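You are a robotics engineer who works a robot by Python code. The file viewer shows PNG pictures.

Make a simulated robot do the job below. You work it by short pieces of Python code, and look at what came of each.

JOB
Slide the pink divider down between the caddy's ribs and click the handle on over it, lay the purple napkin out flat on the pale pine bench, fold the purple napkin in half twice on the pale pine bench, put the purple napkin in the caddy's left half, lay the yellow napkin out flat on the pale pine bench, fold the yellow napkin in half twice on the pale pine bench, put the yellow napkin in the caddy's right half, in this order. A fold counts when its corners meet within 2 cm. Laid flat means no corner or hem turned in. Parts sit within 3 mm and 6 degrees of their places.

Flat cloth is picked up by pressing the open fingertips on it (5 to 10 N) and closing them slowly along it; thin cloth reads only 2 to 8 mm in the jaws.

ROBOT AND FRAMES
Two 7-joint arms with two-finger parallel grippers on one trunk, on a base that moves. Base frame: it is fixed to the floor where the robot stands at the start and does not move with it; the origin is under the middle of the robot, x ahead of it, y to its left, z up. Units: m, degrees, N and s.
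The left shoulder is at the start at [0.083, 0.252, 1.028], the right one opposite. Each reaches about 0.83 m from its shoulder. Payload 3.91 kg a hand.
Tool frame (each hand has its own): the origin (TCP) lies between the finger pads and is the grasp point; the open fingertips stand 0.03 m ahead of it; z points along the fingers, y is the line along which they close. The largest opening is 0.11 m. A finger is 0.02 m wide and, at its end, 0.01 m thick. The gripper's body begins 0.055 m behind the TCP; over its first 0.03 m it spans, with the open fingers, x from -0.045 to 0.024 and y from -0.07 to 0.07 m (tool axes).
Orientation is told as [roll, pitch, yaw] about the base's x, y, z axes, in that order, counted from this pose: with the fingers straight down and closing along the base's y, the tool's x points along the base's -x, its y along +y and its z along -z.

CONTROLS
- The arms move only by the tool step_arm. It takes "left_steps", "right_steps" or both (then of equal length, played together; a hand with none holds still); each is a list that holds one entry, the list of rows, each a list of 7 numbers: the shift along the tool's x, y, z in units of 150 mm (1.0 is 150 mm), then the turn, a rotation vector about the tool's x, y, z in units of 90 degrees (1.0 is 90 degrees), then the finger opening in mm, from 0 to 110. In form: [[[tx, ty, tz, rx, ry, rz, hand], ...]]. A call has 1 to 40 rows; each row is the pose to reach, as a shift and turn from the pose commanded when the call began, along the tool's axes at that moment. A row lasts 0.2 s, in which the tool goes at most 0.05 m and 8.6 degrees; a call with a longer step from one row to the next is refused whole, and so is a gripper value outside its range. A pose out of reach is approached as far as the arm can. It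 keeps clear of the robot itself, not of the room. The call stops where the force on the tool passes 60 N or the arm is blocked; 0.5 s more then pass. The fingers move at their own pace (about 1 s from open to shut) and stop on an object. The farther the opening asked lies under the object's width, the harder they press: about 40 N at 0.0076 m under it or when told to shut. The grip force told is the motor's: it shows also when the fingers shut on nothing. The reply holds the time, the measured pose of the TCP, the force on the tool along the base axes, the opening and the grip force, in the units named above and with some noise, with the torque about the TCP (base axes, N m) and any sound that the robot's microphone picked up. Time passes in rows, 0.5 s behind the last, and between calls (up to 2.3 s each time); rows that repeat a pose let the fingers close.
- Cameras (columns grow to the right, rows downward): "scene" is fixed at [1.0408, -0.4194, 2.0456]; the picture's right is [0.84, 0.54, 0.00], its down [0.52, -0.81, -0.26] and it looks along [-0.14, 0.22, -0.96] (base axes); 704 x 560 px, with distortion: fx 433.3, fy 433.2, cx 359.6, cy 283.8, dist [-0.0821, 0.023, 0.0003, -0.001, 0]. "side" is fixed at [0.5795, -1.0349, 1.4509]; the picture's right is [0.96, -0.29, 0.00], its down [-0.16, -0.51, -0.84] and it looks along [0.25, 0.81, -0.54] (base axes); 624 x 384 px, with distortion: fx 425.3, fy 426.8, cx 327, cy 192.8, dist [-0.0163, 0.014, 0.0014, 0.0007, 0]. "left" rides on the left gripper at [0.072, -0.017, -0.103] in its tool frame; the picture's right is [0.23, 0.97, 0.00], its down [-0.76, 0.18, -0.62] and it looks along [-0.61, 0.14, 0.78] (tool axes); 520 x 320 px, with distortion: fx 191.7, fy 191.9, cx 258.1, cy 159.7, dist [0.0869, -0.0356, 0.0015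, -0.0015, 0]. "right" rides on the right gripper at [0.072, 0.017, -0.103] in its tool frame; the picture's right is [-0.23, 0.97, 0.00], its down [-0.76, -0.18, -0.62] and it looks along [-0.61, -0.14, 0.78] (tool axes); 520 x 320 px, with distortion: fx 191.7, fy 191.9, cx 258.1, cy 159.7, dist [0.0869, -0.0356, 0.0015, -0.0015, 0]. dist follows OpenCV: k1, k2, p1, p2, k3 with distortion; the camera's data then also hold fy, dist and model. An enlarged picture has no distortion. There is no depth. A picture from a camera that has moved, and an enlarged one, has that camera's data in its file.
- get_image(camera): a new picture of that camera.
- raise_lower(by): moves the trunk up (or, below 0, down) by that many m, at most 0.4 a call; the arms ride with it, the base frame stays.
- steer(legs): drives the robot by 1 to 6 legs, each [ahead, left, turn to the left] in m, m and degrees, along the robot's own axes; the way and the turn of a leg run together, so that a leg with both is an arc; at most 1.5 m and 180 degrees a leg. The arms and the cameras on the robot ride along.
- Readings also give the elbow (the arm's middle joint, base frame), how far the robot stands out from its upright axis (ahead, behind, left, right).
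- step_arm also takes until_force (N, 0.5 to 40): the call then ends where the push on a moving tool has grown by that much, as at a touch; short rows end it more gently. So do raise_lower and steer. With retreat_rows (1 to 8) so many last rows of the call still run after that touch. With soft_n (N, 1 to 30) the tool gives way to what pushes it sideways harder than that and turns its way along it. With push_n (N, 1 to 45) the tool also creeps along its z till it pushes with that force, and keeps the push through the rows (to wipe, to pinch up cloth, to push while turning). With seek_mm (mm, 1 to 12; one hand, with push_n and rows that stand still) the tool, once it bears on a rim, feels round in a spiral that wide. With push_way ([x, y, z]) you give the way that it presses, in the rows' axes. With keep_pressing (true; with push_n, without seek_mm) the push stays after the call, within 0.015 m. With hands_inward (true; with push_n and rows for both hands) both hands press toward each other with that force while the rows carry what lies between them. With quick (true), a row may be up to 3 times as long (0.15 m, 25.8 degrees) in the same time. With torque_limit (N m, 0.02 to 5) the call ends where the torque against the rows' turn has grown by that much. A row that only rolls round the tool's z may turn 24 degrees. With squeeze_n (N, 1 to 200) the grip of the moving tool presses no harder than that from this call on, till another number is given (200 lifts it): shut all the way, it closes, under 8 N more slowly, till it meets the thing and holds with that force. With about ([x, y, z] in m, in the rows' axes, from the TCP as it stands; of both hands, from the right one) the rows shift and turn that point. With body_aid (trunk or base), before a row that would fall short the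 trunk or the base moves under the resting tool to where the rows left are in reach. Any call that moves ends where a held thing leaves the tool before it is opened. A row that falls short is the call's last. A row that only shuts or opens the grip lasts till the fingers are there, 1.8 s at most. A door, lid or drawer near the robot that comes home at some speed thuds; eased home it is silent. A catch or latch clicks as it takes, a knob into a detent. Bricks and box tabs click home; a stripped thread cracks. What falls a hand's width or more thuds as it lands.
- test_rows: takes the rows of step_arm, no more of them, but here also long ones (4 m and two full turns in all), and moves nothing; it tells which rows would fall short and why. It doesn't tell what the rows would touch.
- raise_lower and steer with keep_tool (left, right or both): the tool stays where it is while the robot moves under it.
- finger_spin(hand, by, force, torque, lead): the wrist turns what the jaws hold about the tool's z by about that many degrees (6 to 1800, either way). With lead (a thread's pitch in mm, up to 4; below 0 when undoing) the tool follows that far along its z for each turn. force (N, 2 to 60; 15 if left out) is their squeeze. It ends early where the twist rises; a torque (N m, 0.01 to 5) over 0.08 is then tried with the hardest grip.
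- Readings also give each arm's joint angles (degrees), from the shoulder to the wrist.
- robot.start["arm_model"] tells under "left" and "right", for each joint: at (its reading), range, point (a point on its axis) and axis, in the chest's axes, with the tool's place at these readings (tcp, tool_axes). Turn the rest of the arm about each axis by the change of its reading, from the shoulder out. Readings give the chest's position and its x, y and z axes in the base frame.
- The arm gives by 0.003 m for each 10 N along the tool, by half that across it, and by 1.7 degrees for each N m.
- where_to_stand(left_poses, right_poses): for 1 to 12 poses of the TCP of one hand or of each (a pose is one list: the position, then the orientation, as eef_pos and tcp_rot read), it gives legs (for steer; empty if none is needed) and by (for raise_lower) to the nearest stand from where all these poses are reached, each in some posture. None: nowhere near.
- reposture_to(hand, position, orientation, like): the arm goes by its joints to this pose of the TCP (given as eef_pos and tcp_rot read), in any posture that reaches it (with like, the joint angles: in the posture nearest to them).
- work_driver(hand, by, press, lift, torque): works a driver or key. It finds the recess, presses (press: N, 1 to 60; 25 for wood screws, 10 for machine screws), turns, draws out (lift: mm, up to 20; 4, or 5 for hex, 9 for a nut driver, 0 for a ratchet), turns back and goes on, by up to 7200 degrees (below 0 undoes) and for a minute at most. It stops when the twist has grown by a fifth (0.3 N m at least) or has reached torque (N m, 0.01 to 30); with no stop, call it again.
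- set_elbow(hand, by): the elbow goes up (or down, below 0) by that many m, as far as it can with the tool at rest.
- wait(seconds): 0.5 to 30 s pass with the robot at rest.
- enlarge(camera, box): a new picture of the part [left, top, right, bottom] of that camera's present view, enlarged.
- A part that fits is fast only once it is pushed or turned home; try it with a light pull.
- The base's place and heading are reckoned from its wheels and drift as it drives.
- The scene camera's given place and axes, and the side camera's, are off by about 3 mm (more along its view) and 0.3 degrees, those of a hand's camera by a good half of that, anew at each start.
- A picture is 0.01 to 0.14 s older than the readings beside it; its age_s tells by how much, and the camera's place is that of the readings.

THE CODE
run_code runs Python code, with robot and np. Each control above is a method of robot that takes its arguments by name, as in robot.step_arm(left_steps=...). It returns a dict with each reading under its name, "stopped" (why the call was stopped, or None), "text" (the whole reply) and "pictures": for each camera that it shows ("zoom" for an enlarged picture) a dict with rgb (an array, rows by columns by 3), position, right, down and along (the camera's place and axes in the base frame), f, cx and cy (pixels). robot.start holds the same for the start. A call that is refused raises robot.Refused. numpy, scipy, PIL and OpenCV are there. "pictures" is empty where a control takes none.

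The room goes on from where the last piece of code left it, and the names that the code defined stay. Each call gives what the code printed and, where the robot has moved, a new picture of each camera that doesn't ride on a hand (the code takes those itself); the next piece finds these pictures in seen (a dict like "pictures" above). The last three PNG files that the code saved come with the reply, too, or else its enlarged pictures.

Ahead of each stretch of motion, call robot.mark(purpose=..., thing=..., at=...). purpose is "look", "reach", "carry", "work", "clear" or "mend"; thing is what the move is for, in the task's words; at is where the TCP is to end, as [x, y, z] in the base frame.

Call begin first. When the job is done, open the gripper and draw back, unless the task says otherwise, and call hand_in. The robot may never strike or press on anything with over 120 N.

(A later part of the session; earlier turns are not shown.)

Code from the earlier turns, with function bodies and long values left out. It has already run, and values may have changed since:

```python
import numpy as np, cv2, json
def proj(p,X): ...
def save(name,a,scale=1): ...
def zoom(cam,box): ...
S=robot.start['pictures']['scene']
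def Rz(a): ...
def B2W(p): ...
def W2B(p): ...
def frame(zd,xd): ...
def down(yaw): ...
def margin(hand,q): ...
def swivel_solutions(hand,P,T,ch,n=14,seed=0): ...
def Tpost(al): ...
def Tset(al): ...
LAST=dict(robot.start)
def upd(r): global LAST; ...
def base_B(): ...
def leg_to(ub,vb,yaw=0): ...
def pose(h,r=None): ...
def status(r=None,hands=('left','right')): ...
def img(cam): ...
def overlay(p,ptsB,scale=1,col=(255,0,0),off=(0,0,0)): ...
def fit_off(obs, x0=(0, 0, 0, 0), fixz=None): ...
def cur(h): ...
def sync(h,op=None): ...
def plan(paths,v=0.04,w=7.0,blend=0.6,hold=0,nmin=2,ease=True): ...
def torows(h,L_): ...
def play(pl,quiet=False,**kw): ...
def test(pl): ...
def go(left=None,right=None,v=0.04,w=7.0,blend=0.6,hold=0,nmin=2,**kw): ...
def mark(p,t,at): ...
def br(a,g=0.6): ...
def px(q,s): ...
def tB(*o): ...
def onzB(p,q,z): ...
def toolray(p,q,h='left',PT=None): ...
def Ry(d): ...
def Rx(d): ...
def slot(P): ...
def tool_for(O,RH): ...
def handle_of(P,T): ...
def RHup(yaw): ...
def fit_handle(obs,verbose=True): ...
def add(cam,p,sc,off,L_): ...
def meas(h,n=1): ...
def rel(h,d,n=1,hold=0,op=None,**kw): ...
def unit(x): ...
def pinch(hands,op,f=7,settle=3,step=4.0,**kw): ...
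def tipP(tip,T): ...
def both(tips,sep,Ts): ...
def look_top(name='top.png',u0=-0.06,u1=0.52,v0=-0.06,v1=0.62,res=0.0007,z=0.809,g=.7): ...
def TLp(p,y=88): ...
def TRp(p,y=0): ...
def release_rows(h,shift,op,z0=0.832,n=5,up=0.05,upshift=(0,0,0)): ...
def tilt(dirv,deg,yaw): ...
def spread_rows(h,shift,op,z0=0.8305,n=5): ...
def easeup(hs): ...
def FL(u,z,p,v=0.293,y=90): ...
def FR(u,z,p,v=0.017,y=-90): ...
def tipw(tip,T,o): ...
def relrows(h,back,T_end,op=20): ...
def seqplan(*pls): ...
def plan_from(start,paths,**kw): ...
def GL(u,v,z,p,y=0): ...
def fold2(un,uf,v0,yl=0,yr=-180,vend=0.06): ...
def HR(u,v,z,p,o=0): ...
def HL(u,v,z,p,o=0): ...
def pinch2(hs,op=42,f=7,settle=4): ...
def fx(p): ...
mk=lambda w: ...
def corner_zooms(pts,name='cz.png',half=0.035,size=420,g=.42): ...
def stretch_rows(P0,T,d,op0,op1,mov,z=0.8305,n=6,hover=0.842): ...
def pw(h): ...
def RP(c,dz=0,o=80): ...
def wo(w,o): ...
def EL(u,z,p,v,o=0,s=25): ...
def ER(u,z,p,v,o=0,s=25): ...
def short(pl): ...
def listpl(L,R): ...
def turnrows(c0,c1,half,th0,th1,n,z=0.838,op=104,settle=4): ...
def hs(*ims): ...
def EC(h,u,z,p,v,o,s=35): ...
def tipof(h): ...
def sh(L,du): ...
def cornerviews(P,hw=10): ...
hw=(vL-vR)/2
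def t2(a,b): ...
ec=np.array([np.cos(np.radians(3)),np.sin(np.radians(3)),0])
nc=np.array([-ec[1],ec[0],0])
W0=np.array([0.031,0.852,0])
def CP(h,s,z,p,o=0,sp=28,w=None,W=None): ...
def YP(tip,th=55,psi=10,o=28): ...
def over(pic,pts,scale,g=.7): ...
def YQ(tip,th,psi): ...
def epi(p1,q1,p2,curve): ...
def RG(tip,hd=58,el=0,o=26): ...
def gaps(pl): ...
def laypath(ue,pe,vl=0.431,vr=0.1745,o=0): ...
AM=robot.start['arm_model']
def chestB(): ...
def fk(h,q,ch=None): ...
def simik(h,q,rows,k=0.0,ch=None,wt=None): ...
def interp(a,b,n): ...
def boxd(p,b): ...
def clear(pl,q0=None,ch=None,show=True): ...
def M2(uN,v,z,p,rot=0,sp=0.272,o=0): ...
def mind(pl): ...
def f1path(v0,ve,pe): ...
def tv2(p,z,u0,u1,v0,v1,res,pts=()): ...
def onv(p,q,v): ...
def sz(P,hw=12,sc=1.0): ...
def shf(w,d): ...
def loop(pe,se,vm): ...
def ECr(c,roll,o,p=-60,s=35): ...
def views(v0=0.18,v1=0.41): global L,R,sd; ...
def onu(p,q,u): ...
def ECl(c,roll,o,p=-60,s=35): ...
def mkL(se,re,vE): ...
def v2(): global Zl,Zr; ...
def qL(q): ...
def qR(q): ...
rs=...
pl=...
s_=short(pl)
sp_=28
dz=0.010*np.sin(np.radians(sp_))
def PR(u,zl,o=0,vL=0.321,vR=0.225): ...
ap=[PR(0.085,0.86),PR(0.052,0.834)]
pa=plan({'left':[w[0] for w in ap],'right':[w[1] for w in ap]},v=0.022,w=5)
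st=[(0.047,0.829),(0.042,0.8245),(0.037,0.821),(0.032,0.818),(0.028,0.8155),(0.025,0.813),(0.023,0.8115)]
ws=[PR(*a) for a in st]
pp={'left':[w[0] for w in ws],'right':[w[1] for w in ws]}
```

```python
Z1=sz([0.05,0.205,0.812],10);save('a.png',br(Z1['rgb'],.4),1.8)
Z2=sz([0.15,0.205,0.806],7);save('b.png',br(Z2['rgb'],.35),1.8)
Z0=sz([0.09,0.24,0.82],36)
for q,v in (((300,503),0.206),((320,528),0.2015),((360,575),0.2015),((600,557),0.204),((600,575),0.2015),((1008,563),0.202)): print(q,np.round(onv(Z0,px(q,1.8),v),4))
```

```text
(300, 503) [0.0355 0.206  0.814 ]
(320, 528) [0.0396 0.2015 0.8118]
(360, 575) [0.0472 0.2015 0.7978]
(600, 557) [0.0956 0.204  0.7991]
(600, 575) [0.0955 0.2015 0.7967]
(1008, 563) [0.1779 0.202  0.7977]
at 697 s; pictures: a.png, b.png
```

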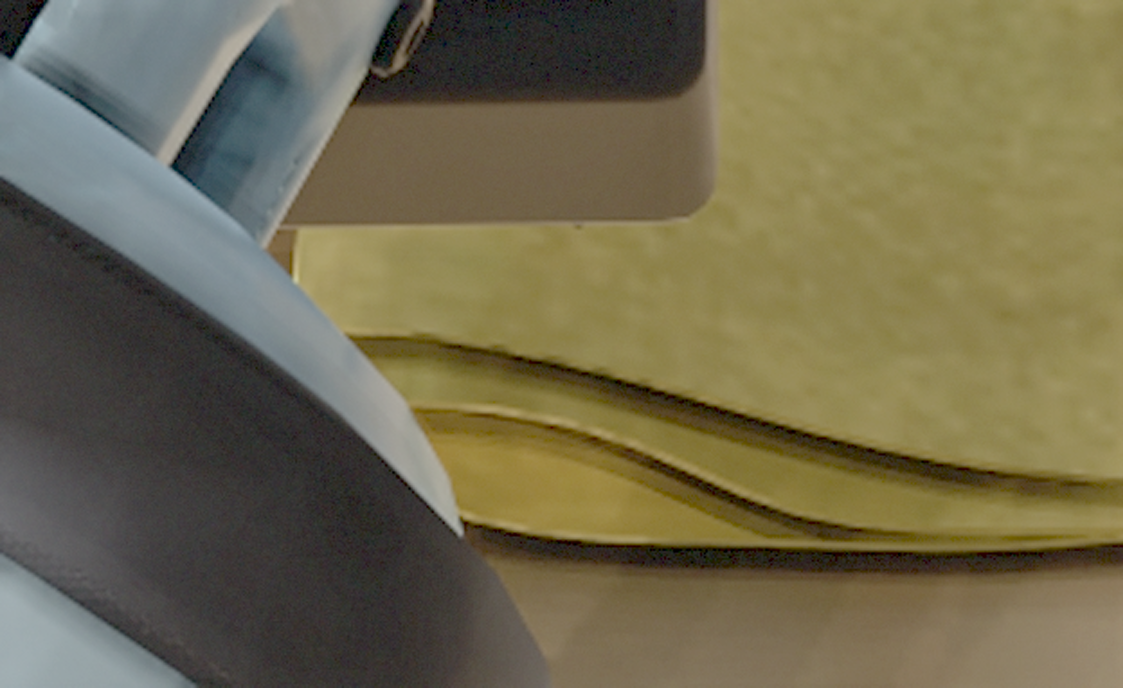

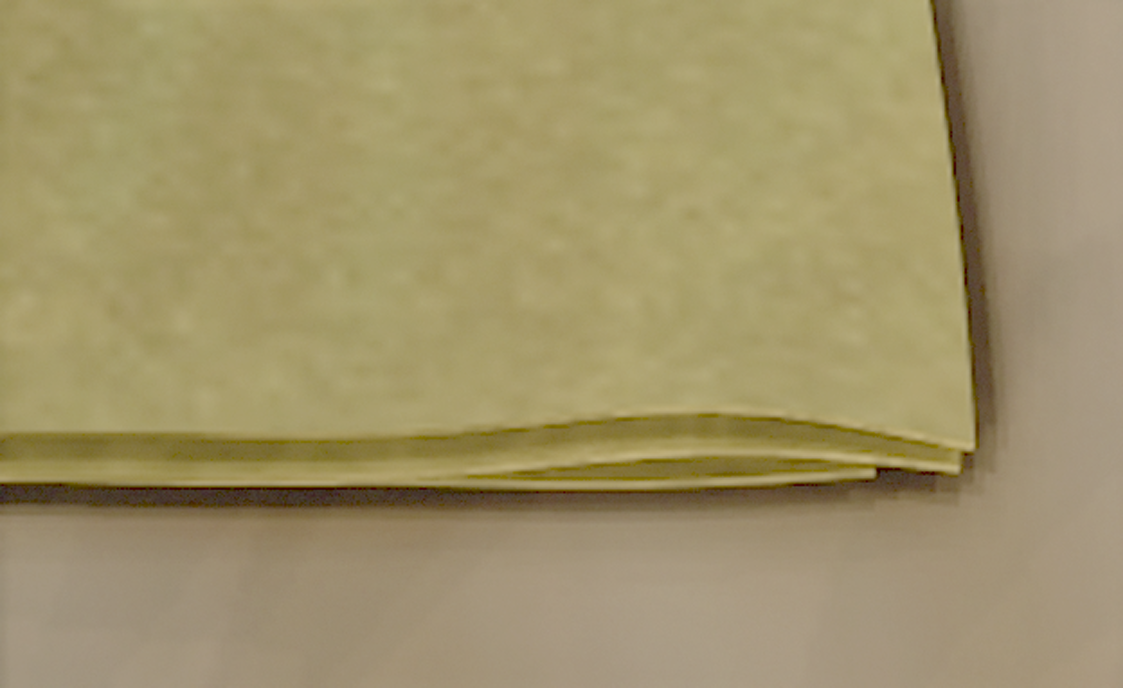

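```python
stR=[(0.045,0.829),(0.040,0.8245),(0.035,0.821),(0.030,0.818),(0.026,0.8155),(0.023,0.813),(0.021,0.811),(0.020,0.8095)]
stL=[(0.049,0.831),(0.044,0.827),(0.040,0.8235),(0.036,0.8205),(0.033,0.8175),(0.031,0.815),(0.029,0.8125),(0.028,0.811)]
up=[(0,0.004),(0,0.012),(0.006,0.022),(0.016,0.028),(0.026,0.028)]
pp={'left':[EL(u,z+dz,0,0.321,0,sp_) for u,z in stL+[(stL[-1][0]+a,stL[-1][1]+b) for a,b in up]],'right':[ER(u,z+dz,0,0.225,0,sp_) for u,z in stR+[(stR[-1][0]+a,stR[-1][1]+b) for a,b in up]]}
mark('work','yellow napkin',pp['left'][7][0])
play(pp,until_force=8,retreat_rows=5)
sd=img('side')
look_top(name='c.png',u0=-0.02,u1=0.22,v0=0.16,v1=0.39,res=0.0003)
Z2=sz([0.145,0.205,0.806],8);save('b.png',br(Z2['rgb'],.35),1.8)
corner_zooms([(0.160,0.205),(0.165,0.346)],name='a.png',half=0.022,size=520)
```

```text
left [0.0532 0.3354 0.8686] [-0.1 28.1 89.9] F [-0.1 -0.4  0.4] M [-0.01 -0.   -0.01] open 0.0 grip 30.8 q [100.  26. -52.  95. -98.  92. -30.] elb [-0.12  0.64  0.91]
right [0.0452 0.2127 0.868 ] [  0.3  27.9 -90. ] F [ 0.4 -0.4  0.7] M [-0.03  0.02 -0.02] open 0.0 grip 31.1 q [  98.   23.  -51.   95. -100.   94.  -29.] elb [-0.13 -0.09  0.9 ]
stopped None base [-0.501  0.271 -0.563] chest [-0.434  0.271  1.036] t 701.2
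["left joints allow a turn about the tool's z of: [140.0, -210.0]", "right joints allow a turn about the tool's z of: [210.0, -140.0]", 'stops so far: 1']
at 701 s; pictures: scene, side, c.png, b.png, a.png
```

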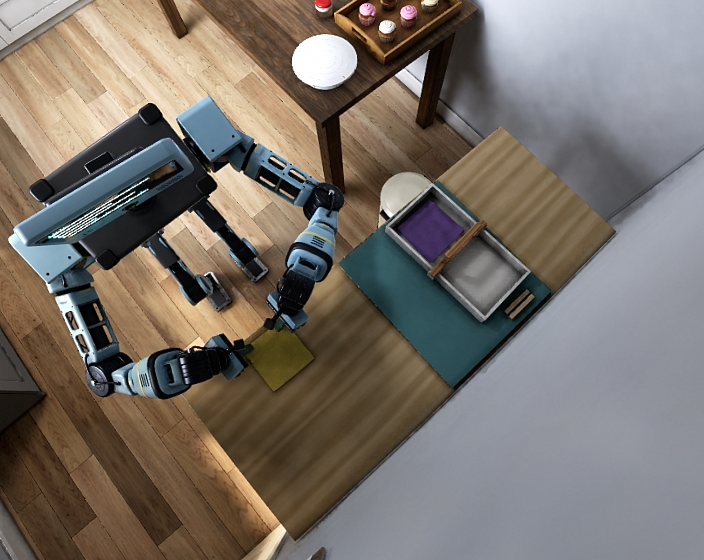

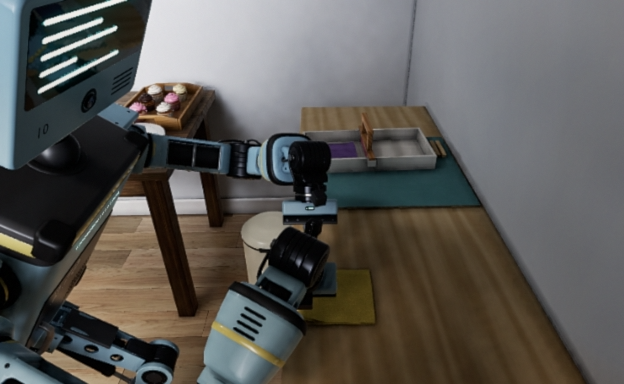

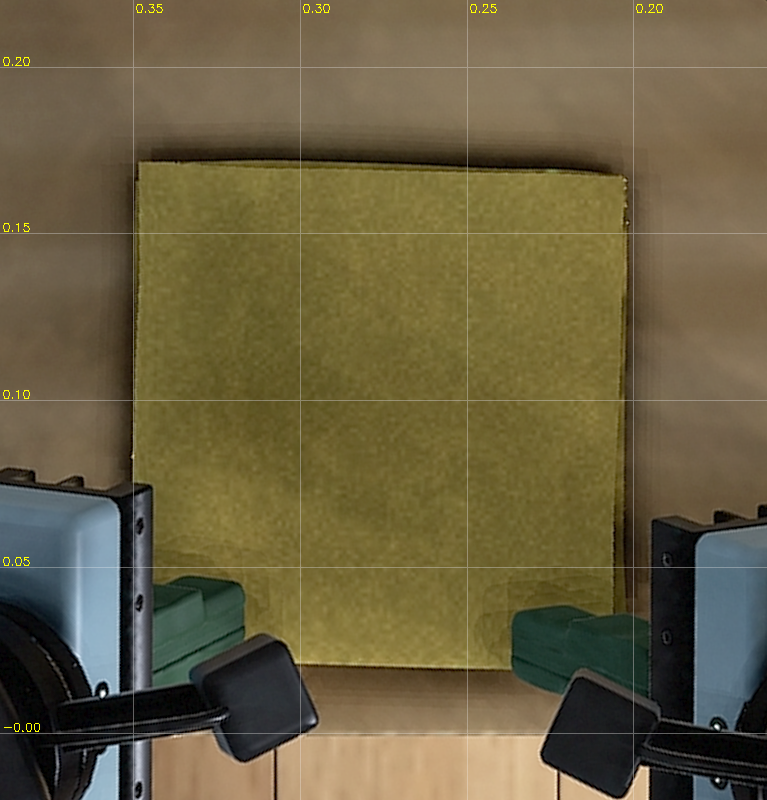

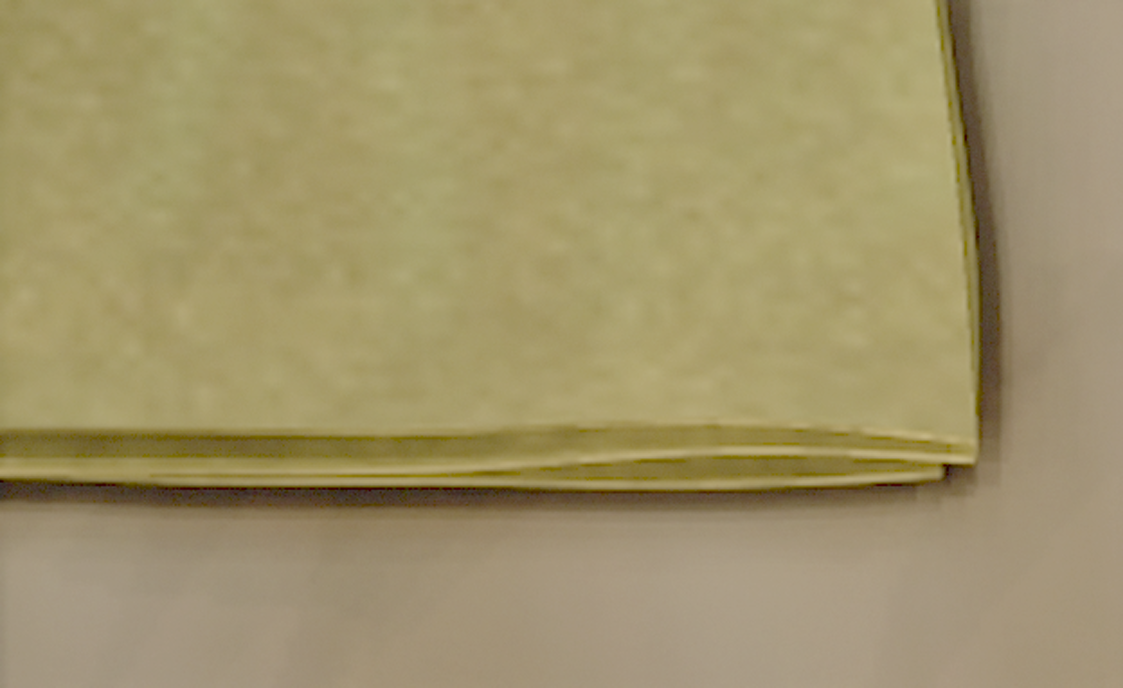

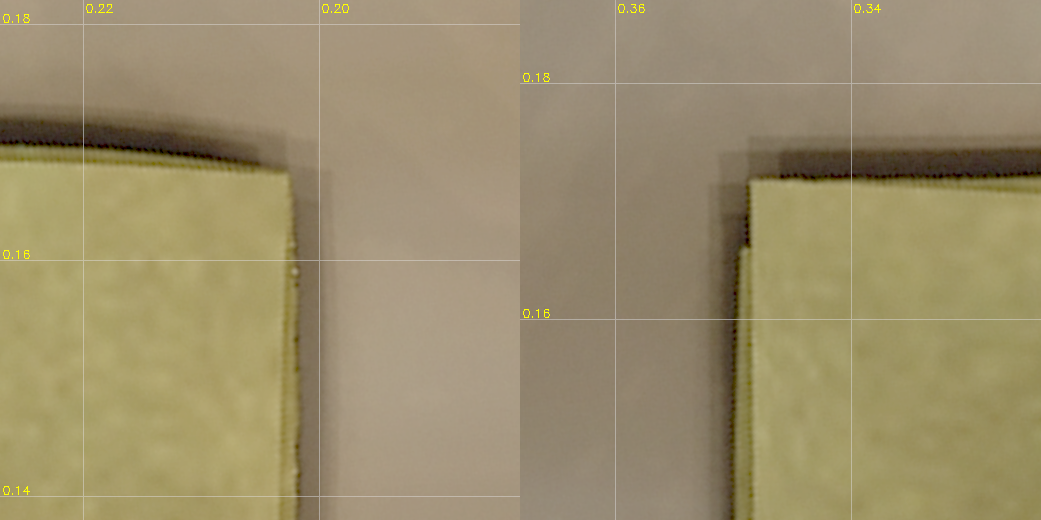

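```python
status()
p=look_top('top.png',u0=-0.06,u1=0.30,v0=0.10,v1=0.45,res=0.0005)
p=look_top('top2.png',u0=-0.06,u1=0.52,v0=0.65,v1=1.10,res=0.0007,z=0.848)
sd=img('side');save('side.png',br(sd['rgb'],.7))
```

```text
left [0.0532 0.3354 0.8686] [-0.1 28.1 89.9] F [-0.1 -0.4  0.4] M [-0.01 -0.   -0.01] open 0.0 grip 30.8 q [100.  26. -52.  95. -98.  92. -30.] elb [-0.12  0.64  0.91]
right [0.0452 0.2127 0.868 ] [  0.3  27.9 -90. ] F [ 0.4 -0.4  0.7] M [-0.03  0.02 -0.02] open 0.0 grip 31.1 q [  98.   23.  -51.   95. -100.   94.  -29.] elb [-0.13 -0.09  0.9 ]
stopped None base [-0.501  0.271 -0.563] chest [-0.434  0.271  1.036] t 701.2
at 701 s; pictures: top.png, top2.png, side.png
```

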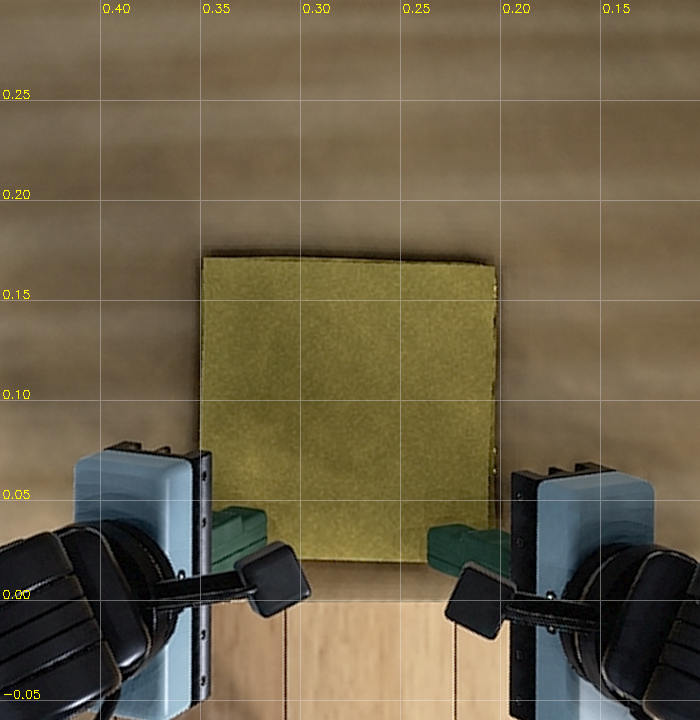

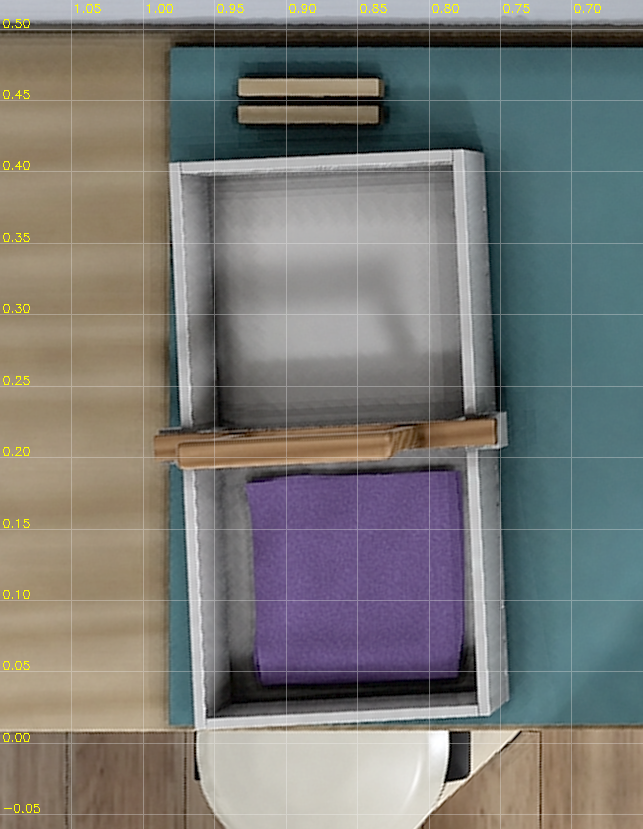

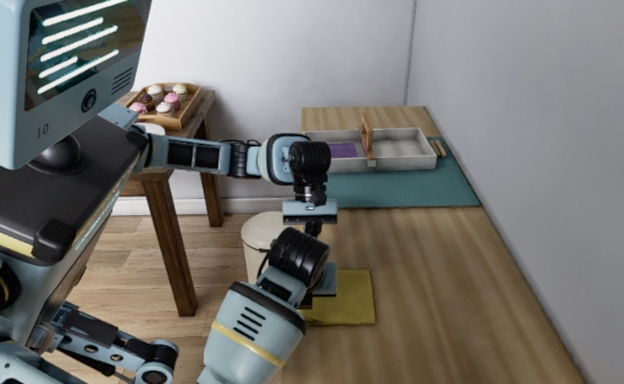

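```python
c=proj(sd,[B2W([0.22,0.865,0.87])])[0];print(c)
z1=zoom('side',[c[0]-52,c[1]-35,c[0]+52,c[1]+35]);save('a.png',br(z1['rgb'],.7))
c=proj(S,[B2W([0.22,0.865,0.87])])[0];print(c)
z2=zoom('scene',[c[0]-58,c[1]-50,c[0]+58,c[1]+50]);save('b.png',br(z2['rgb'],.7))
print(z1['rgb'].shape,z2['rgb'].shape,W2B(S['position']),W2B(sd['position']),hw,W0,ec,nc)
```

```text
[366.8405 139.6187]
[460.0585 248.5089]
(382, 624, 3) (563, 704, 3) [0.346  0.3642 2.0456] [ 0.0702 -0.3538  1.4509] 0.05855847955711009 [0.031 0.852 0.   ] [0.9986 0.0523 0.    ] [-0.0523  0.9986  0.    ]
at 701 s; pictures: a.png, b.png
```

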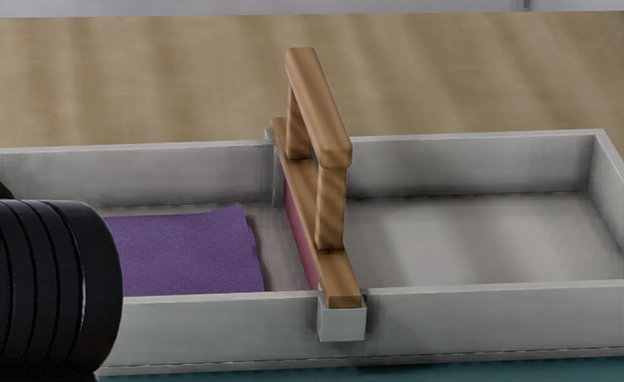

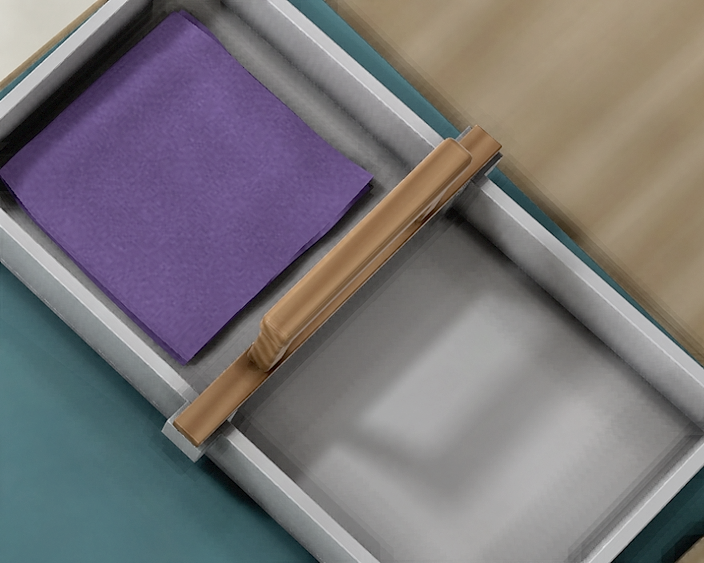

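```python
CD=np.array([0.2215,0.863,0.]);CY=3.0
def CF(h,a,z,p,o=0,s=50,w=None,b=0.0):
    w=hw if w is None else w;sg=1 if h=='left' else -1;Rc=Rz(np.radians(CY))
    T=Rc@Ry(p)@Rx(-sg*s)@down(90*sg);tip=CD+Rc@np.array([a,sg*w+b,z])
    return (tipP(tip,T),T,o)
def handpts(h,o):
    o=max(o,6)/2000;P=[]
    for sg in (1,-1):
        for z in np.linspace(0.03,-0.055,18):
            th=0.01+0.015*(0.03-z)/0.085
            for x in (-0.01,0,0.01):
                for y in (o,o+th): P.append((x,sg*y,z))
    for x in np.linspace(-0.045,0.024,8):
        for y in np.linspace(-0.07,0.07,15):
            for z in (-0.055,-0.07,-0.085,-0.10): P.append((x,y,z))
    for z in np.linspace(-0.1,-0.28,8):
        for t in np.linspace(0,2*np.pi,12,endpoint=False): P.append((0.05*np.cos(t),0.05*np.sin(t),z))
    c=np.array([0.072,-0.017 if h=='left' else 0.017,-0.103])
    for d in np.array(np.meshgrid(*[[-1,0,1]]*3)).reshape(3,-1).T: P.append(c+0.02*d)
    return np.array(P)
CB={'wallL':([-0.2,0.093,0.8],[0.2,0.103,0.848]),'wallR':([-0.2,-0.103,0.8],[0.2,-0.093,0.848]),'end':([0.19,-0.1,0.8],[0.2,0.1,0.848]),
    'beam':([-0.010,-0.121,0.8],[0.010,0.121,0.857]),'grip':([-0.011,-0.074,0.8],[0.011,0.074,0.921]),'bench':([-0.22,-1,0.7],[0.3,0.6,0.806]),'room':([0.29,-1,0],[1,1,2])}
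def hclear(h,row):
    P,T,o=row;X=(P+handpts(h,o)@T.T-CD)@Rz(np.radians(CY));out={}
    for n,(a,b) in CB.items(): out[n]=np.linalg.norm(np.maximum(0,np.maximum(np.array(a)-X,X-np.array(b))),axis=1).min()
    return out
def hcl(pl):
    for h,rows in pl.items():
        ds=[hclear(h,r) for r in rows];print(h,{n:(round(1000*min(d[n] for d in ds)),int(np.argmin([d[n] for d in ds]))) for n in CB})
for s in (40,45,50):
  for p in (-45,-55):
    print(s,p)
    path=[(0.145,0.928),(0.115,0.918),(0.09,0.90),(0.07,0.882),(0.055,0.865)]
    rows=[CF('left',a,z,p,0,s) for a,z in path]+[CF('left',0.055,0.865,p,20,s),CF('left',0.055,0.871,p,20,s,hw+0.014),CF('left',0.055,0.877,p,20,s,hw+0.028)]
    hcl({'left':rows})
```

```text
40 -45
left {'wallL': (10, 7), 'wallR': (144, 5), 'end': (83, 0), 'beam': (10, 5), 'grip': (2, 5), 'bench': (35, 4), 'room': (121, 0)}
40 -55
left {'wallL': (2, 4), 'wallR': (144, 5), 'end': (81, 0), 'beam': (4, 5), 'grip': (2, 5), 'bench': (22, 4), 'room': (132, 0)}
45 -45
left {'wallL': (10, 7), 'wallR': (145, 5), 'end': (82, 0), 'beam': (9, 5), 'grip': (4, 5), 'bench': (30, 4), 'room': (116, 0)}
45 -55
left {'wallL': (4, 4), 'wallR': (145, 5), 'end': (80, 0), 'beam': (3, 5), 'grip': (4, 5), 'bench': (18, 4), 'room': (128, 0)}
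50 -45
left {'wallL': (9, 6), 'wallR': (145, 5), 'end': (82, 0), 'beam': (8, 5), 'grip': (6, 5), 'bench': (24, 4), 'room': (110, 0)}
50 -55
left {'wallL': (4, 5), 'wallR': (145, 5), 'end': (80, 0), 'beam': (2, 5), 'grip': (7, 5), 'bench': (13, 4), 'room': (121, 0)}
at 701 s; pictures: none, as the robot has not moved
```

```python
print([k for k in LAST.keys()])
print({k:LAST[k] for k in LAST if 'stand' in k})
print(AM['left']['range'],AM['right']['range'])
def shifted(rows,base,dz=0):
    u,v,y=base_B();Rr=Rz(np.radians(y-base[2]));out=[]
    for P,T,o in rows: out.append((Rr@(P-np.array([base[0],base[1],dz]))+np.array([u,v,0]),Rr@T,o))
    return out
vL,vR=0.342,0.202
def pick(h,s):
    v=vL if h=='left' else vR
    return [EC(h,-0.043,0.835,-48,v,64,s),EC(h,-0.038,0.80,-55,v,64,s),EC(h,-0.033,0.776,-60,v,64,s),EC(h,-0.003,0.775,-60,v,64,s),EC(h,-0.001,0.801,-60,v,0,s)]
for s in (42,50):
    pk={h:pick(h,s) for h in ('left','right')}
    for h in pk:
        E=EL if h=='left' else ER;v=0.272+(hw if h=='left' else -hw)
        pk[h]+=[E(0.01,0.91,-45,v,0,s),E(0.035,0.965,-40,v,0,s),E(0.065,1.02,-40,v,0,s)]
    pl=plan(pk,v=0.05,w=8);print(s,'pick',len(pl['left']),short(pl));q=clear(pl)
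    for base in ((-0.27,0.6,0),(-0.30,0.6,10),(-0.33,0.58,15)):
        ly={h:pk[h]+shifted([CF(h,0.13,1.02,-42,0,s,b=-0.1),CF(h,0.145,0.99,-45,0,s),CF(h,0.145,0.928,-50,0,s),CF(h,0.10,0.905,-50,0,s),CF(h,0.063,0.868,-50,0,s),CF(h,0.063,0.88,-50,20,s,hw+0.03)],base) for h in pk}
        print(base,short(ly))
```

```text
['stopped', 'text', 'clock', 'left_eef_pos', 'left_tcp_rot', 'left_force', 'left_moment', 'left_opening', 'left_finger_force', 'left_joint angles', 'left_elbow', 'right_eef_pos', 'right_tcp_rot', 'right_force', 'right_moment', 'right_opening', 'right_finger_force', 'right_joint angles', 'right_elbow', 'trunk travel left (down, up)', 'robot x, y, heading', 'stands out', 'chest position', 'chest axes', 'pictures', 'arm_model', "left joints allow a turn about the tool's z of", 'left_mean force', 'right_mean force', 'stopped in row 11 (left hand)', 'stopped in row 5 (left hand)', 'heard', "right joints allow a turn about the tool's z of", 'stopped in row 6 (left hand)', 'stopped in row 9 (left hand)', 'right_still pressing with', 'the right forearm leant on something, up to 46 N', 'stops so far', 'stopped in row 11 (right hand)', 'right hand out of reach, approached as far as the arm can']
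{'stands out': [0.609, 0.318, 0.455, 0.438]}
[[-66.0, 170.0], [-23.0, 147.0], [-147.0, 147.0], [2.0, 144.0], [-164.0, 164.0], [-115.0, 115.0], [-172.0, 172.0]] [[-66.0, 170.0], [-23.0, 147.0], [-147.0, 147.0], [2.0, 144.0], [-164.0, 164.0], [-115.0, 115.0], [-172.0, 172.0]]
42 pick 16 OK
left min clear 0.098 ('bench', 0) end q [ 105.   36.  -43.  115. -106.   75.  -37.] elb [-0.14  0.7   0.95] maxerr 0.0000
right min clear 0.095 ('bench', 0) end q [ 104.   32.  -41.  113. -107.   77.  -38.] elb [-0.14 -0.15  0.95] maxerr 0.0000
(-0.27, 0.6, 0) OK
(-0.3, 0.6, 10) OK
(-0.33, 0.58, 15) OK
50 pick 16 OK
left min clear 0.097 ('bench', 0) end q [101.  38. -40. 113. -99.  69. -44.] elb [-0.15  0.71  0.94] maxerr 0.0000
right min clear 0.095 ('bench', 0) end q [ 100.   34.  -38.  112. -101.   71.  -45.] elb [-0.15 -0.15  0.93] maxerr 0.0000
(-0.27, 0.6, 0) OK
(-0.3, 0.6, 10) OK
(-0.33, 0.58, 15) OK
at 701 s; pictures: scene, side
```

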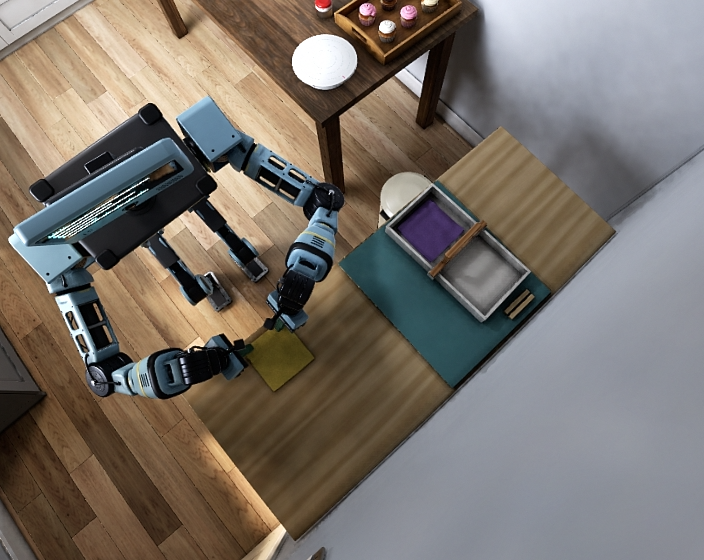

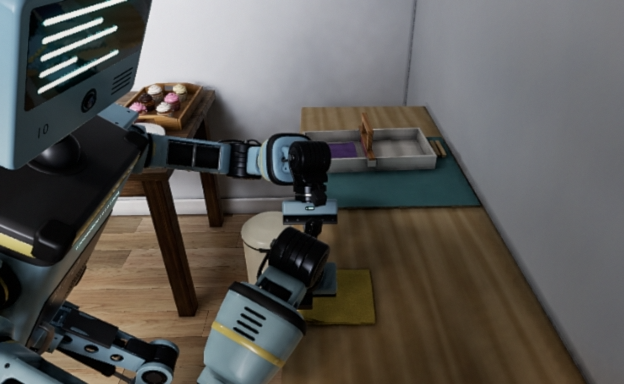

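```python
s=48
C_,A_=chestB();u_,v_,y_=base_B()
pk={h:pick(h,s) for h in ('left','right')}
for h in pk:
    E=EL if h=='left' else ER;v=0.272+(hw if h=='left' else -hw)
    pk[h]+=[E(0.01,0.91,-45,v,0,s),E(0.035,0.965,-40,v,0,s),E(0.065,1.02,-40,v,0,s)]
pl=plan(pk,v=0.05,w=8);q=clear(pl,show=False)
for base,dzz in (((-0.27,0.6),0),((-0.27,0.6),0.08),((-0.32,0.6),0.0)):
    d=np.array([base[0]-u_,base[1]-v_,dzz])
    st={h:[(pk[h][-1][0]+d,pk[h][-1][1],0)] for h in pk}
    ly=plan_from(st,{h:[CF(h,0.13,1.02,-42,0,s,b=-0.1),CF(h,0.145,0.99,-45,0,s),CF(h,0.145,0.928,-50,0,s),CF(h,0.10,0.905,-50,0,s),CF(h,0.063,0.868,-50,0,s),CF(h,0.063,0.88,-50,20,s,hw+0.03)] for h in pk},v=0.03)
    print(base,dzz);clear(ly,q,(C_+d,A_));hcl(ly)
print(mind(pl).min())
```

```text
(-0.27, 0.6) 0
left min clear 0.050 ('handle', 0) end q [  40.   72.    1.  106.  -62.   51. -107.] elb [-0.14  1.17  0.92] maxerr 0.0000
right min clear 0.001 ('bench', 17) end q [  92.    6.  -63.   99. -143.   54.  -36.] elb [0.1  0.34 0.86] maxerr 0.0000
left {'wallL': (11, 17), 'wallR': (145, 1), 'end': (88, 13), 'beam': (11, 15), 'grip': (20, 16), 'bench': (31, 16), 'room': (114, 10)}
right {'wallL': (149, 15), 'wallR': (11, 17), 'end': (88, 13), 'beam': (11, 15), 'grip': (20, 16), 'bench': (31, 16), 'room': (114, 10)}
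(-0.27, 0.6) 0.08
left min clear 0.096 ('bench', 16) end q [  36.   67.   -4.  102.  -62.   47. -118.] elb [-0.15  1.16  0.97] maxerr 0.0000
right min clear 0.034 ('bench', 17) end q [  83.    6.  -64.   96. -148.   46.  -41.] elb [0.07 0.34 0.89] maxerr 0.0000
left {'wallL': (11, 17), 'wallR': (149, 15), 'end': (87, 13), 'beam': (12, 15), 'grip': (20, 16), 'bench': (31, 16), 'room': (114, 10)}
right {'wallL': (149, 15), 'wallR': (11, 17), 'end': (87, 13), 'beam': (12, 15), 'grip': (20, 16), 'bench': (31, 16), 'room': (114, 10)}
(-0.32, 0.6) 0.0
left min clear 0.052 ('bench', 16) end q [  60.   64.  -13.   96.  -68.   57. -106.] elb [-0.14  1.15  0.9 ] maxerr 0.0000
right min clear 0.014 ('bench', 17) end q [  95.    4.  -60.   88. -136.   49.  -45.] elb [0.06 0.35 0.87] maxerr 0.0000
left {'wallL': (11, 17), 'wallR': (145, 1), 'end': (87, 13), 'beam': (12, 15), 'grip': (20, 16), 'bench': (31, 16), 'room': (114, 10)}
right {'wallL': (149, 15), 'wallR': (11, 17), 'end': (87, 13), 'beam': (12, 15), 'grip': (20, 16), 'bench': (31, 16), 'room': (114, 10)}
0.099
at 701 s; pictures: none, as the robot has not moved
```

```python
print(LAST['trunk travel left (down, up)'])
mark('reach','yellow napkin',[0.070,0.272,0.842])
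pl=plan({'left':[EL(0.071,0.816,0,0.320,0,28)],'right':[ER(0.068,0.816,0,0.224,0,28)]},v=0.02)
play(pl,quiet=True)
mark('work','yellow napkin',[0.022,0.272,0.838])
pl={}
for h,d in (('left',0.049),('right',0.046)):
    P,T,o=cur(h);f=[0,0,0,0.06,0.2,0.37,0.54,0.71,0.87,0.97,1]
    pl[h]=[(P+np.array([-d*x,0,0]),T,0) for x in f]
print(pw('left'),pw('right'))
r=play(pl,push_n=5,push_way=pw('left'))
print(tipof('left'),tipof('right'))
p=look_top('top.png',u0=-0.08,u1=0.22,v0=0.12,v1=0.43,res=0.0005)
```

```text
[-0.284, 0.23]
[-0.4694715627858908, 1.0424362768233015e-16, 0.882947592858927] [-0.4694715627858908, -1.0424362768233015e-16, 0.882947592858927]
left [0.0222 0.335  0.8337] [-0.3 28.1 90. ] F [ 1.8 -0.5  5.2] M [-0.04 -0.06 -0.01] open 0.0 grip 30.8 q [  94.   29.  -53.  102. -100.   89.  -27.] elb [-0.14  0.66  0.89]
right [0.0227 0.2124 0.8342] [  0.6  28.2 -89.8] F [ 1.9 -1.   5.6] M [ 0.03 -0.01  0.  ] open 0.0 grip 31.1 q [  93.   26.  -52.  101. -102.   91.  -28.] elb [-0.15 -0.11  0.88]
stopped None base [-0.501  0.271 -0.563] chest [-0.435  0.271  1.036] t 705.2
["left joints allow a turn about the tool's z of: [140.0, -210.0]", "right joints allow a turn about the tool's z of: [210.0, -140.0]", 'stops so far: 1']
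[0.0223 0.3209 0.8072] [0.0229 0.2266 0.8078]
at 705 s; pictures: scene, side, top.png
```

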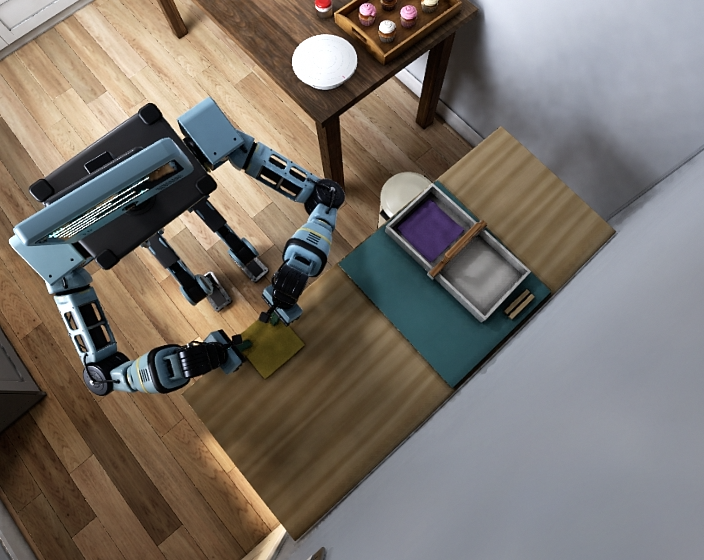

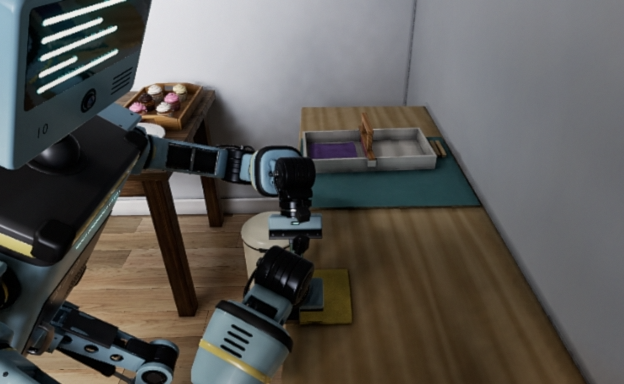

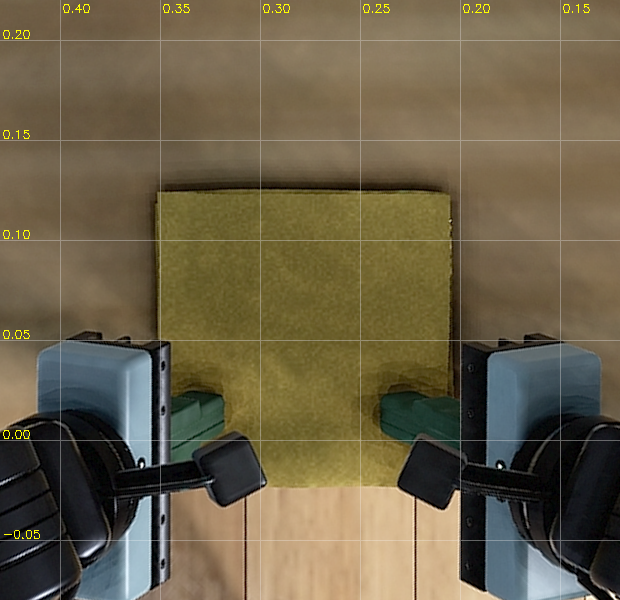

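```python
s_=48;vL,vR=0.340,0.211
mark('reach','yellow napkin',[-0.02,0.275,0.81])
pl=plan({'left':[EL(0.020,0.835,-4,0.323,30,31),EL(-0.005,0.862,-28,0.330,64,42),EC('left',-0.043,0.835,-48,vL,64,s_)],
         'right':[ER(0.020,0.835,-4,0.225,30,31),ER(-0.005,0.862,-28,0.220,64,42),EC('right',-0.043,0.835,-48,vR,64,s_)]},v=0.03,w=7)
# keep the fingers shut until they are off the cloth
for h in pl: pl[h]=[(P,T,0 if (P+0.03*T[:,2])[2]<0.822 and i<3 else o) for i,(P,T,o) in enumerate(pl[h])]
print(short(pl),mind(pl).min(),[(round((P+0.03*T[:,2])[2],3),o) for P,T,o in pl['left']]);clear(pl)
r=play(pl)
views(0.17,0.39)
```

```text
OK 0.098 [(np.float64(0.814), 0), (np.float64(0.83), 64), (np.float64(0.841), 64), (np.float64(0.848), 64), (np.float64(0.855), 64), (np.float64(0.861), 64), (np.float64(0.862), 64), (np.float64(0.863), 64), (np.float64(0.864), 64), (np.float64(0.864), 64)]
left min clear 0.085 ('bench', 0) end q [  71.   49.  -43.  138. -129.   52.  -39.] elb [-0.26  0.76  0.85] maxerr 0.0000
right min clear 0.082 ('bench', 0) end q [  71.   44.  -43.  137. -129.   55.  -41.] elb [-0.26 -0.2   0.83] maxerr 0.0000
left [-0.04    0.3555  0.8736] [-58.4  30.   50.6] F [-0.3  0.4  0.1] M [0.   0.   0.01] open 0.0643 grip 0.2 q [  70.   49.  -43.  137. -128.   52.  -40.] elb [-0.25  0.76  0.85]
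right [-0.0415  0.1966  0.875 ] [ 58.1  30.2 -50.8] F [ 0.3 -0.3  0. ] M [-0.    0.01 -0.01] open 0.0641 grip 0.0 q [  71.   44.  -44.  136. -129.   56.  -40.] elb [-0.25 -0.2   0.83]
stopped None base [-0.501  0.271 -0.563] chest [-0.434  0.271  1.036] t 707.6
["left joints allow a turn about the tool's z of: [190.0, -260.0]", "right joints allow a turn about the tool's z of: [230.0, -190.0]", 'stops so far: 1']
at 708 s; pictures: scene, side, c.png, b.png, a.png
```

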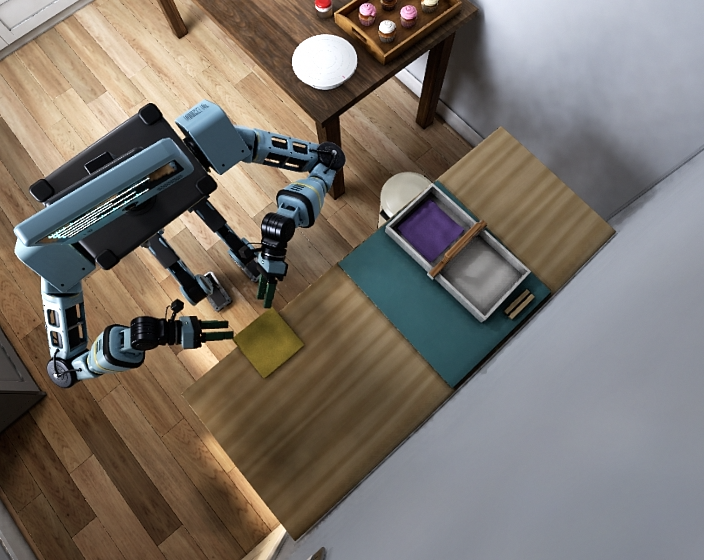

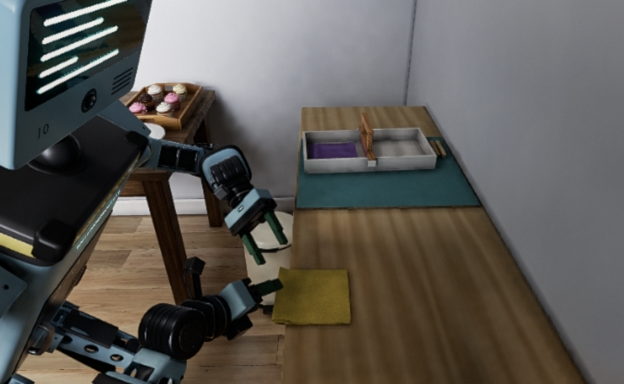

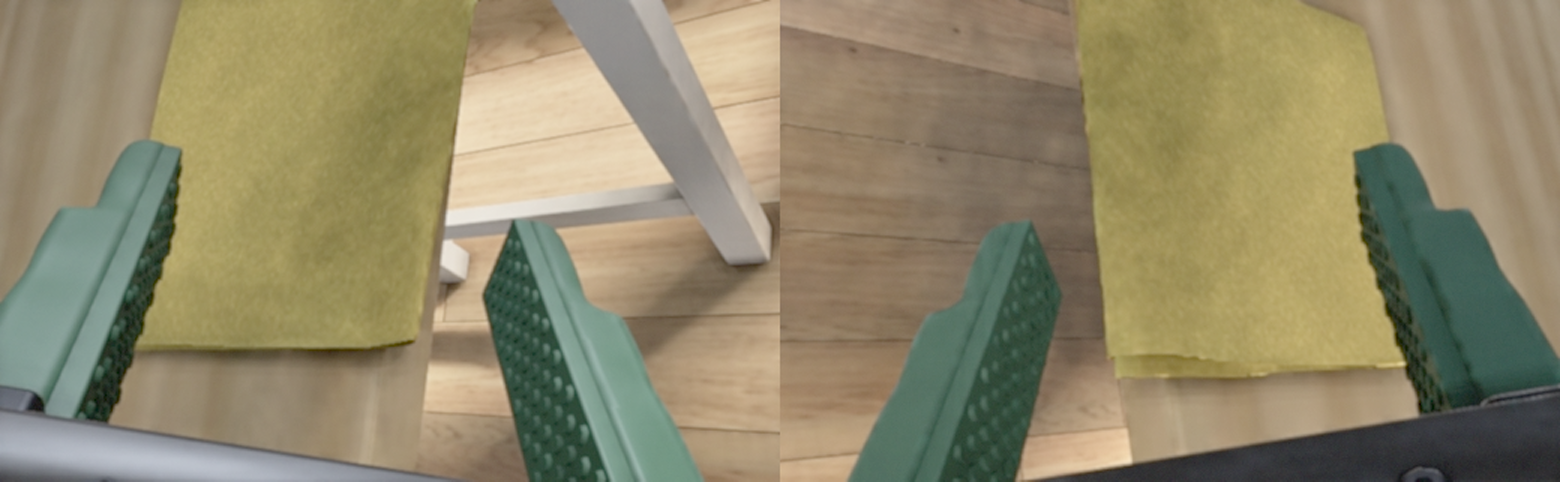

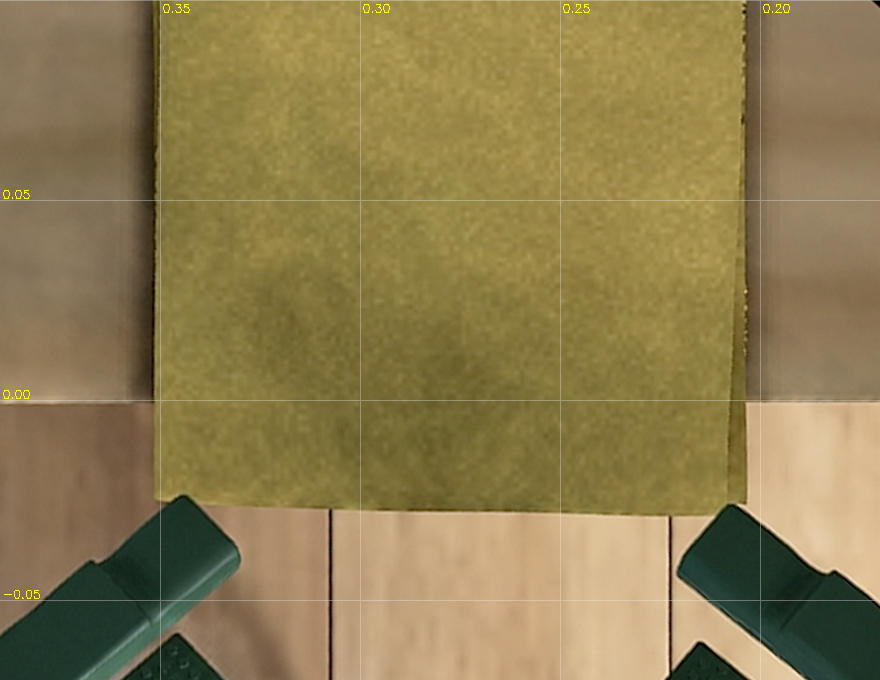

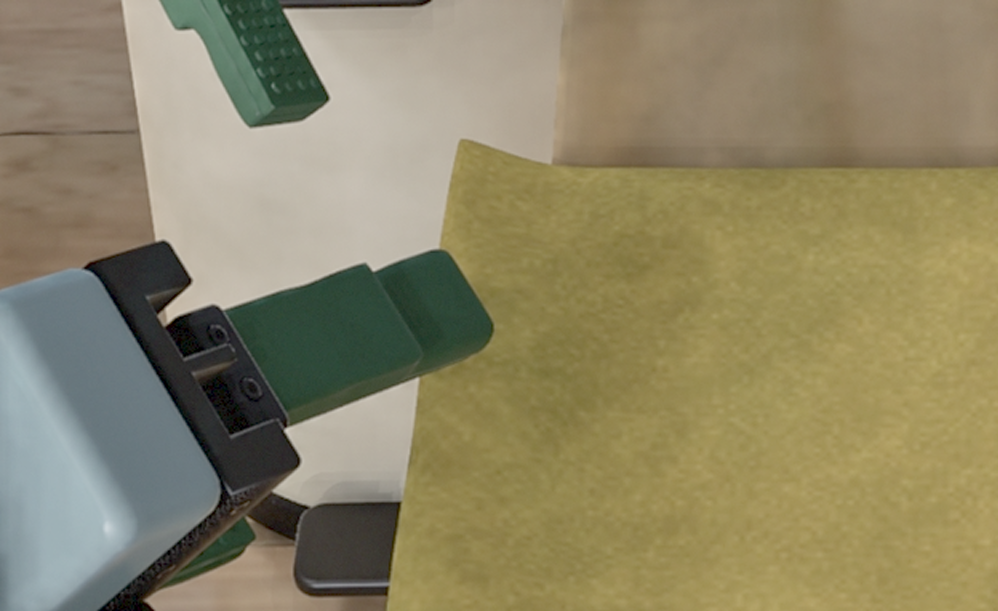

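```python
ZL=zoom('left',[170,70,370,195]);ZR=zoom('right',[150,70,350,195]);print(ZL['rgb'].shape)
for z in (0.806,0.812,0.818):
    print(z,'L',onzB(ZL,px((414,341),1.5),z),onzB(ZL,px((330,348),1.5),z),onzB(ZL,px((200,349),1.5),z),'R',onzB(ZR,px((1110-780,355),1.5),z),onzB(ZR,px((1116-780,376),1.5),z),onzB(ZR,px((1300-780,371),1.5),z))
print('edge',onzB(ZL,px((425,420),1.5),0.803),onzB(ZR,px((1126-780,430),1.5),0.803))
status()
```

```text
(321, 520, 3)
0.806 L [-0.0118  0.3437  0.806 ] [0.0167 0.3459 0.806 ] [0.0732 0.3468 0.806 ] R [-0.0187  0.2025  0.806 ] [-0.0177  0.1969  0.806 ] [0.0503 0.1962 0.806 ]
0.812 L [-0.0158  0.3451  0.812 ] [0.0116 0.3472 0.812 ] [0.066  0.3481 0.812 ] R [-0.0225  0.2013  0.812 ] [-0.0215  0.1959  0.812 ] [0.044  0.1952 0.812 ]
0.818 L [-0.0199  0.3465  0.818 ] [0.0066 0.3485 0.818 ] [0.0588 0.3494 0.818 ] R [-0.0262  0.2     0.818 ] [-0.0253  0.1948  0.818 ] [0.0377 0.1941 0.818 ]
edge [-0.0165  0.364   0.803 ] [-0.0149  0.183   0.803 ]
left [-0.04    0.3555  0.8736] [-58.4  30.   50.6] F [-0.3  0.4  0.1] M [0.   0.   0.01] open 0.0643 grip 0.2 q [  70.   49.  -43.  137. -128.   52.  -40.] elb [-0.25  0.76  0.85]
right [-0.0415  0.1966  0.875 ] [ 58.1  30.2 -50.8] F [ 0.3 -0.3  0. ] M [-0.    0.01 -0.01] open 0.0641 grip 0.0 q [  71.   44.  -44.  136. -129.   56.  -40.] elb [-0.25 -0.2   0.83]
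stopped None base [-0.501  0.271 -0.563] chest [-0.434  0.271  1.036] t 707.6
at 708 s; pictures: 1562_zoom.png, 1563_zoom.png
```

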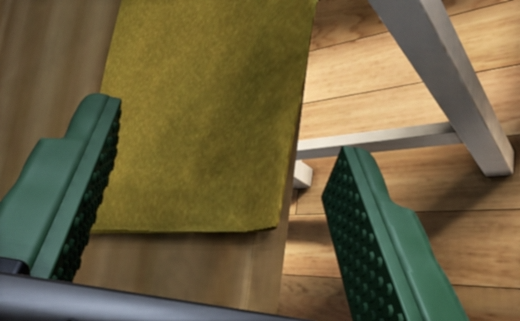

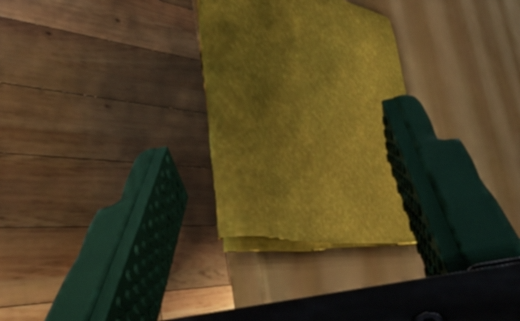

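```python
vL,vR=0.3395,0.208;pp=-57
path=[(-0.040,0.805,-54,64),(-0.031,0.783,pp,64),(-0.012,0.780,pp,58),(-0.007,0.787,pp,48),(-0.007,0.794,pp,38),(-0.005,0.799,pp,30),(-0.002,0.801,pp,24)]
pl=plan({h:[EC(h,u,z,p,v,o,s_) for u,z,p,o in path] for h,v in (('left',vL),('right',vR))},v=[0.02,0.015,0.012,0.006,0.005,0.004,0.004],w=6,blend=0.4,hold=1)
print(short(pl),len(pl['left']),[o for _,_,o in pl['left']]);clear(pl)
def lowcorner(h,row):
    P,T,o=row;n=T[:,1]*(1 if h=='left' else -1);return P+0.03*T[:,2]-0.01*T[:,0]+n*o/2000
print(np.round([lowcorner('left',r)[[0,2]] for r in pl['left']],4).tolist())
```

```text
OK 10 [64, 64, 64, 64, 58, 48, 38, 24, 24, 24]
left min clear 0.098 ('bench', 5) end q [  63.   48.  -46.  132. -140.   39.  -48.] elb [-0.28  0.75  0.82] maxerr 0.0000
right min clear 0.098 ('bench', 5) end q [  64.   45.  -47.  130. -139.   41.  -50.] elb [-0.28 -0.2   0.81] maxerr 0.0000
[[-0.0425, 0.8302], [-0.041, 0.816], [-0.0375, 0.7993], [-0.0315, 0.7864], [-0.0204, 0.7827], [-0.0092, 0.7858], [-0.0061, 0.7933], [-0.0025, 0.8008], [-0.002, 0.801], [-0.002, 0.801]]
at 708 s; pictures: scene, side
```

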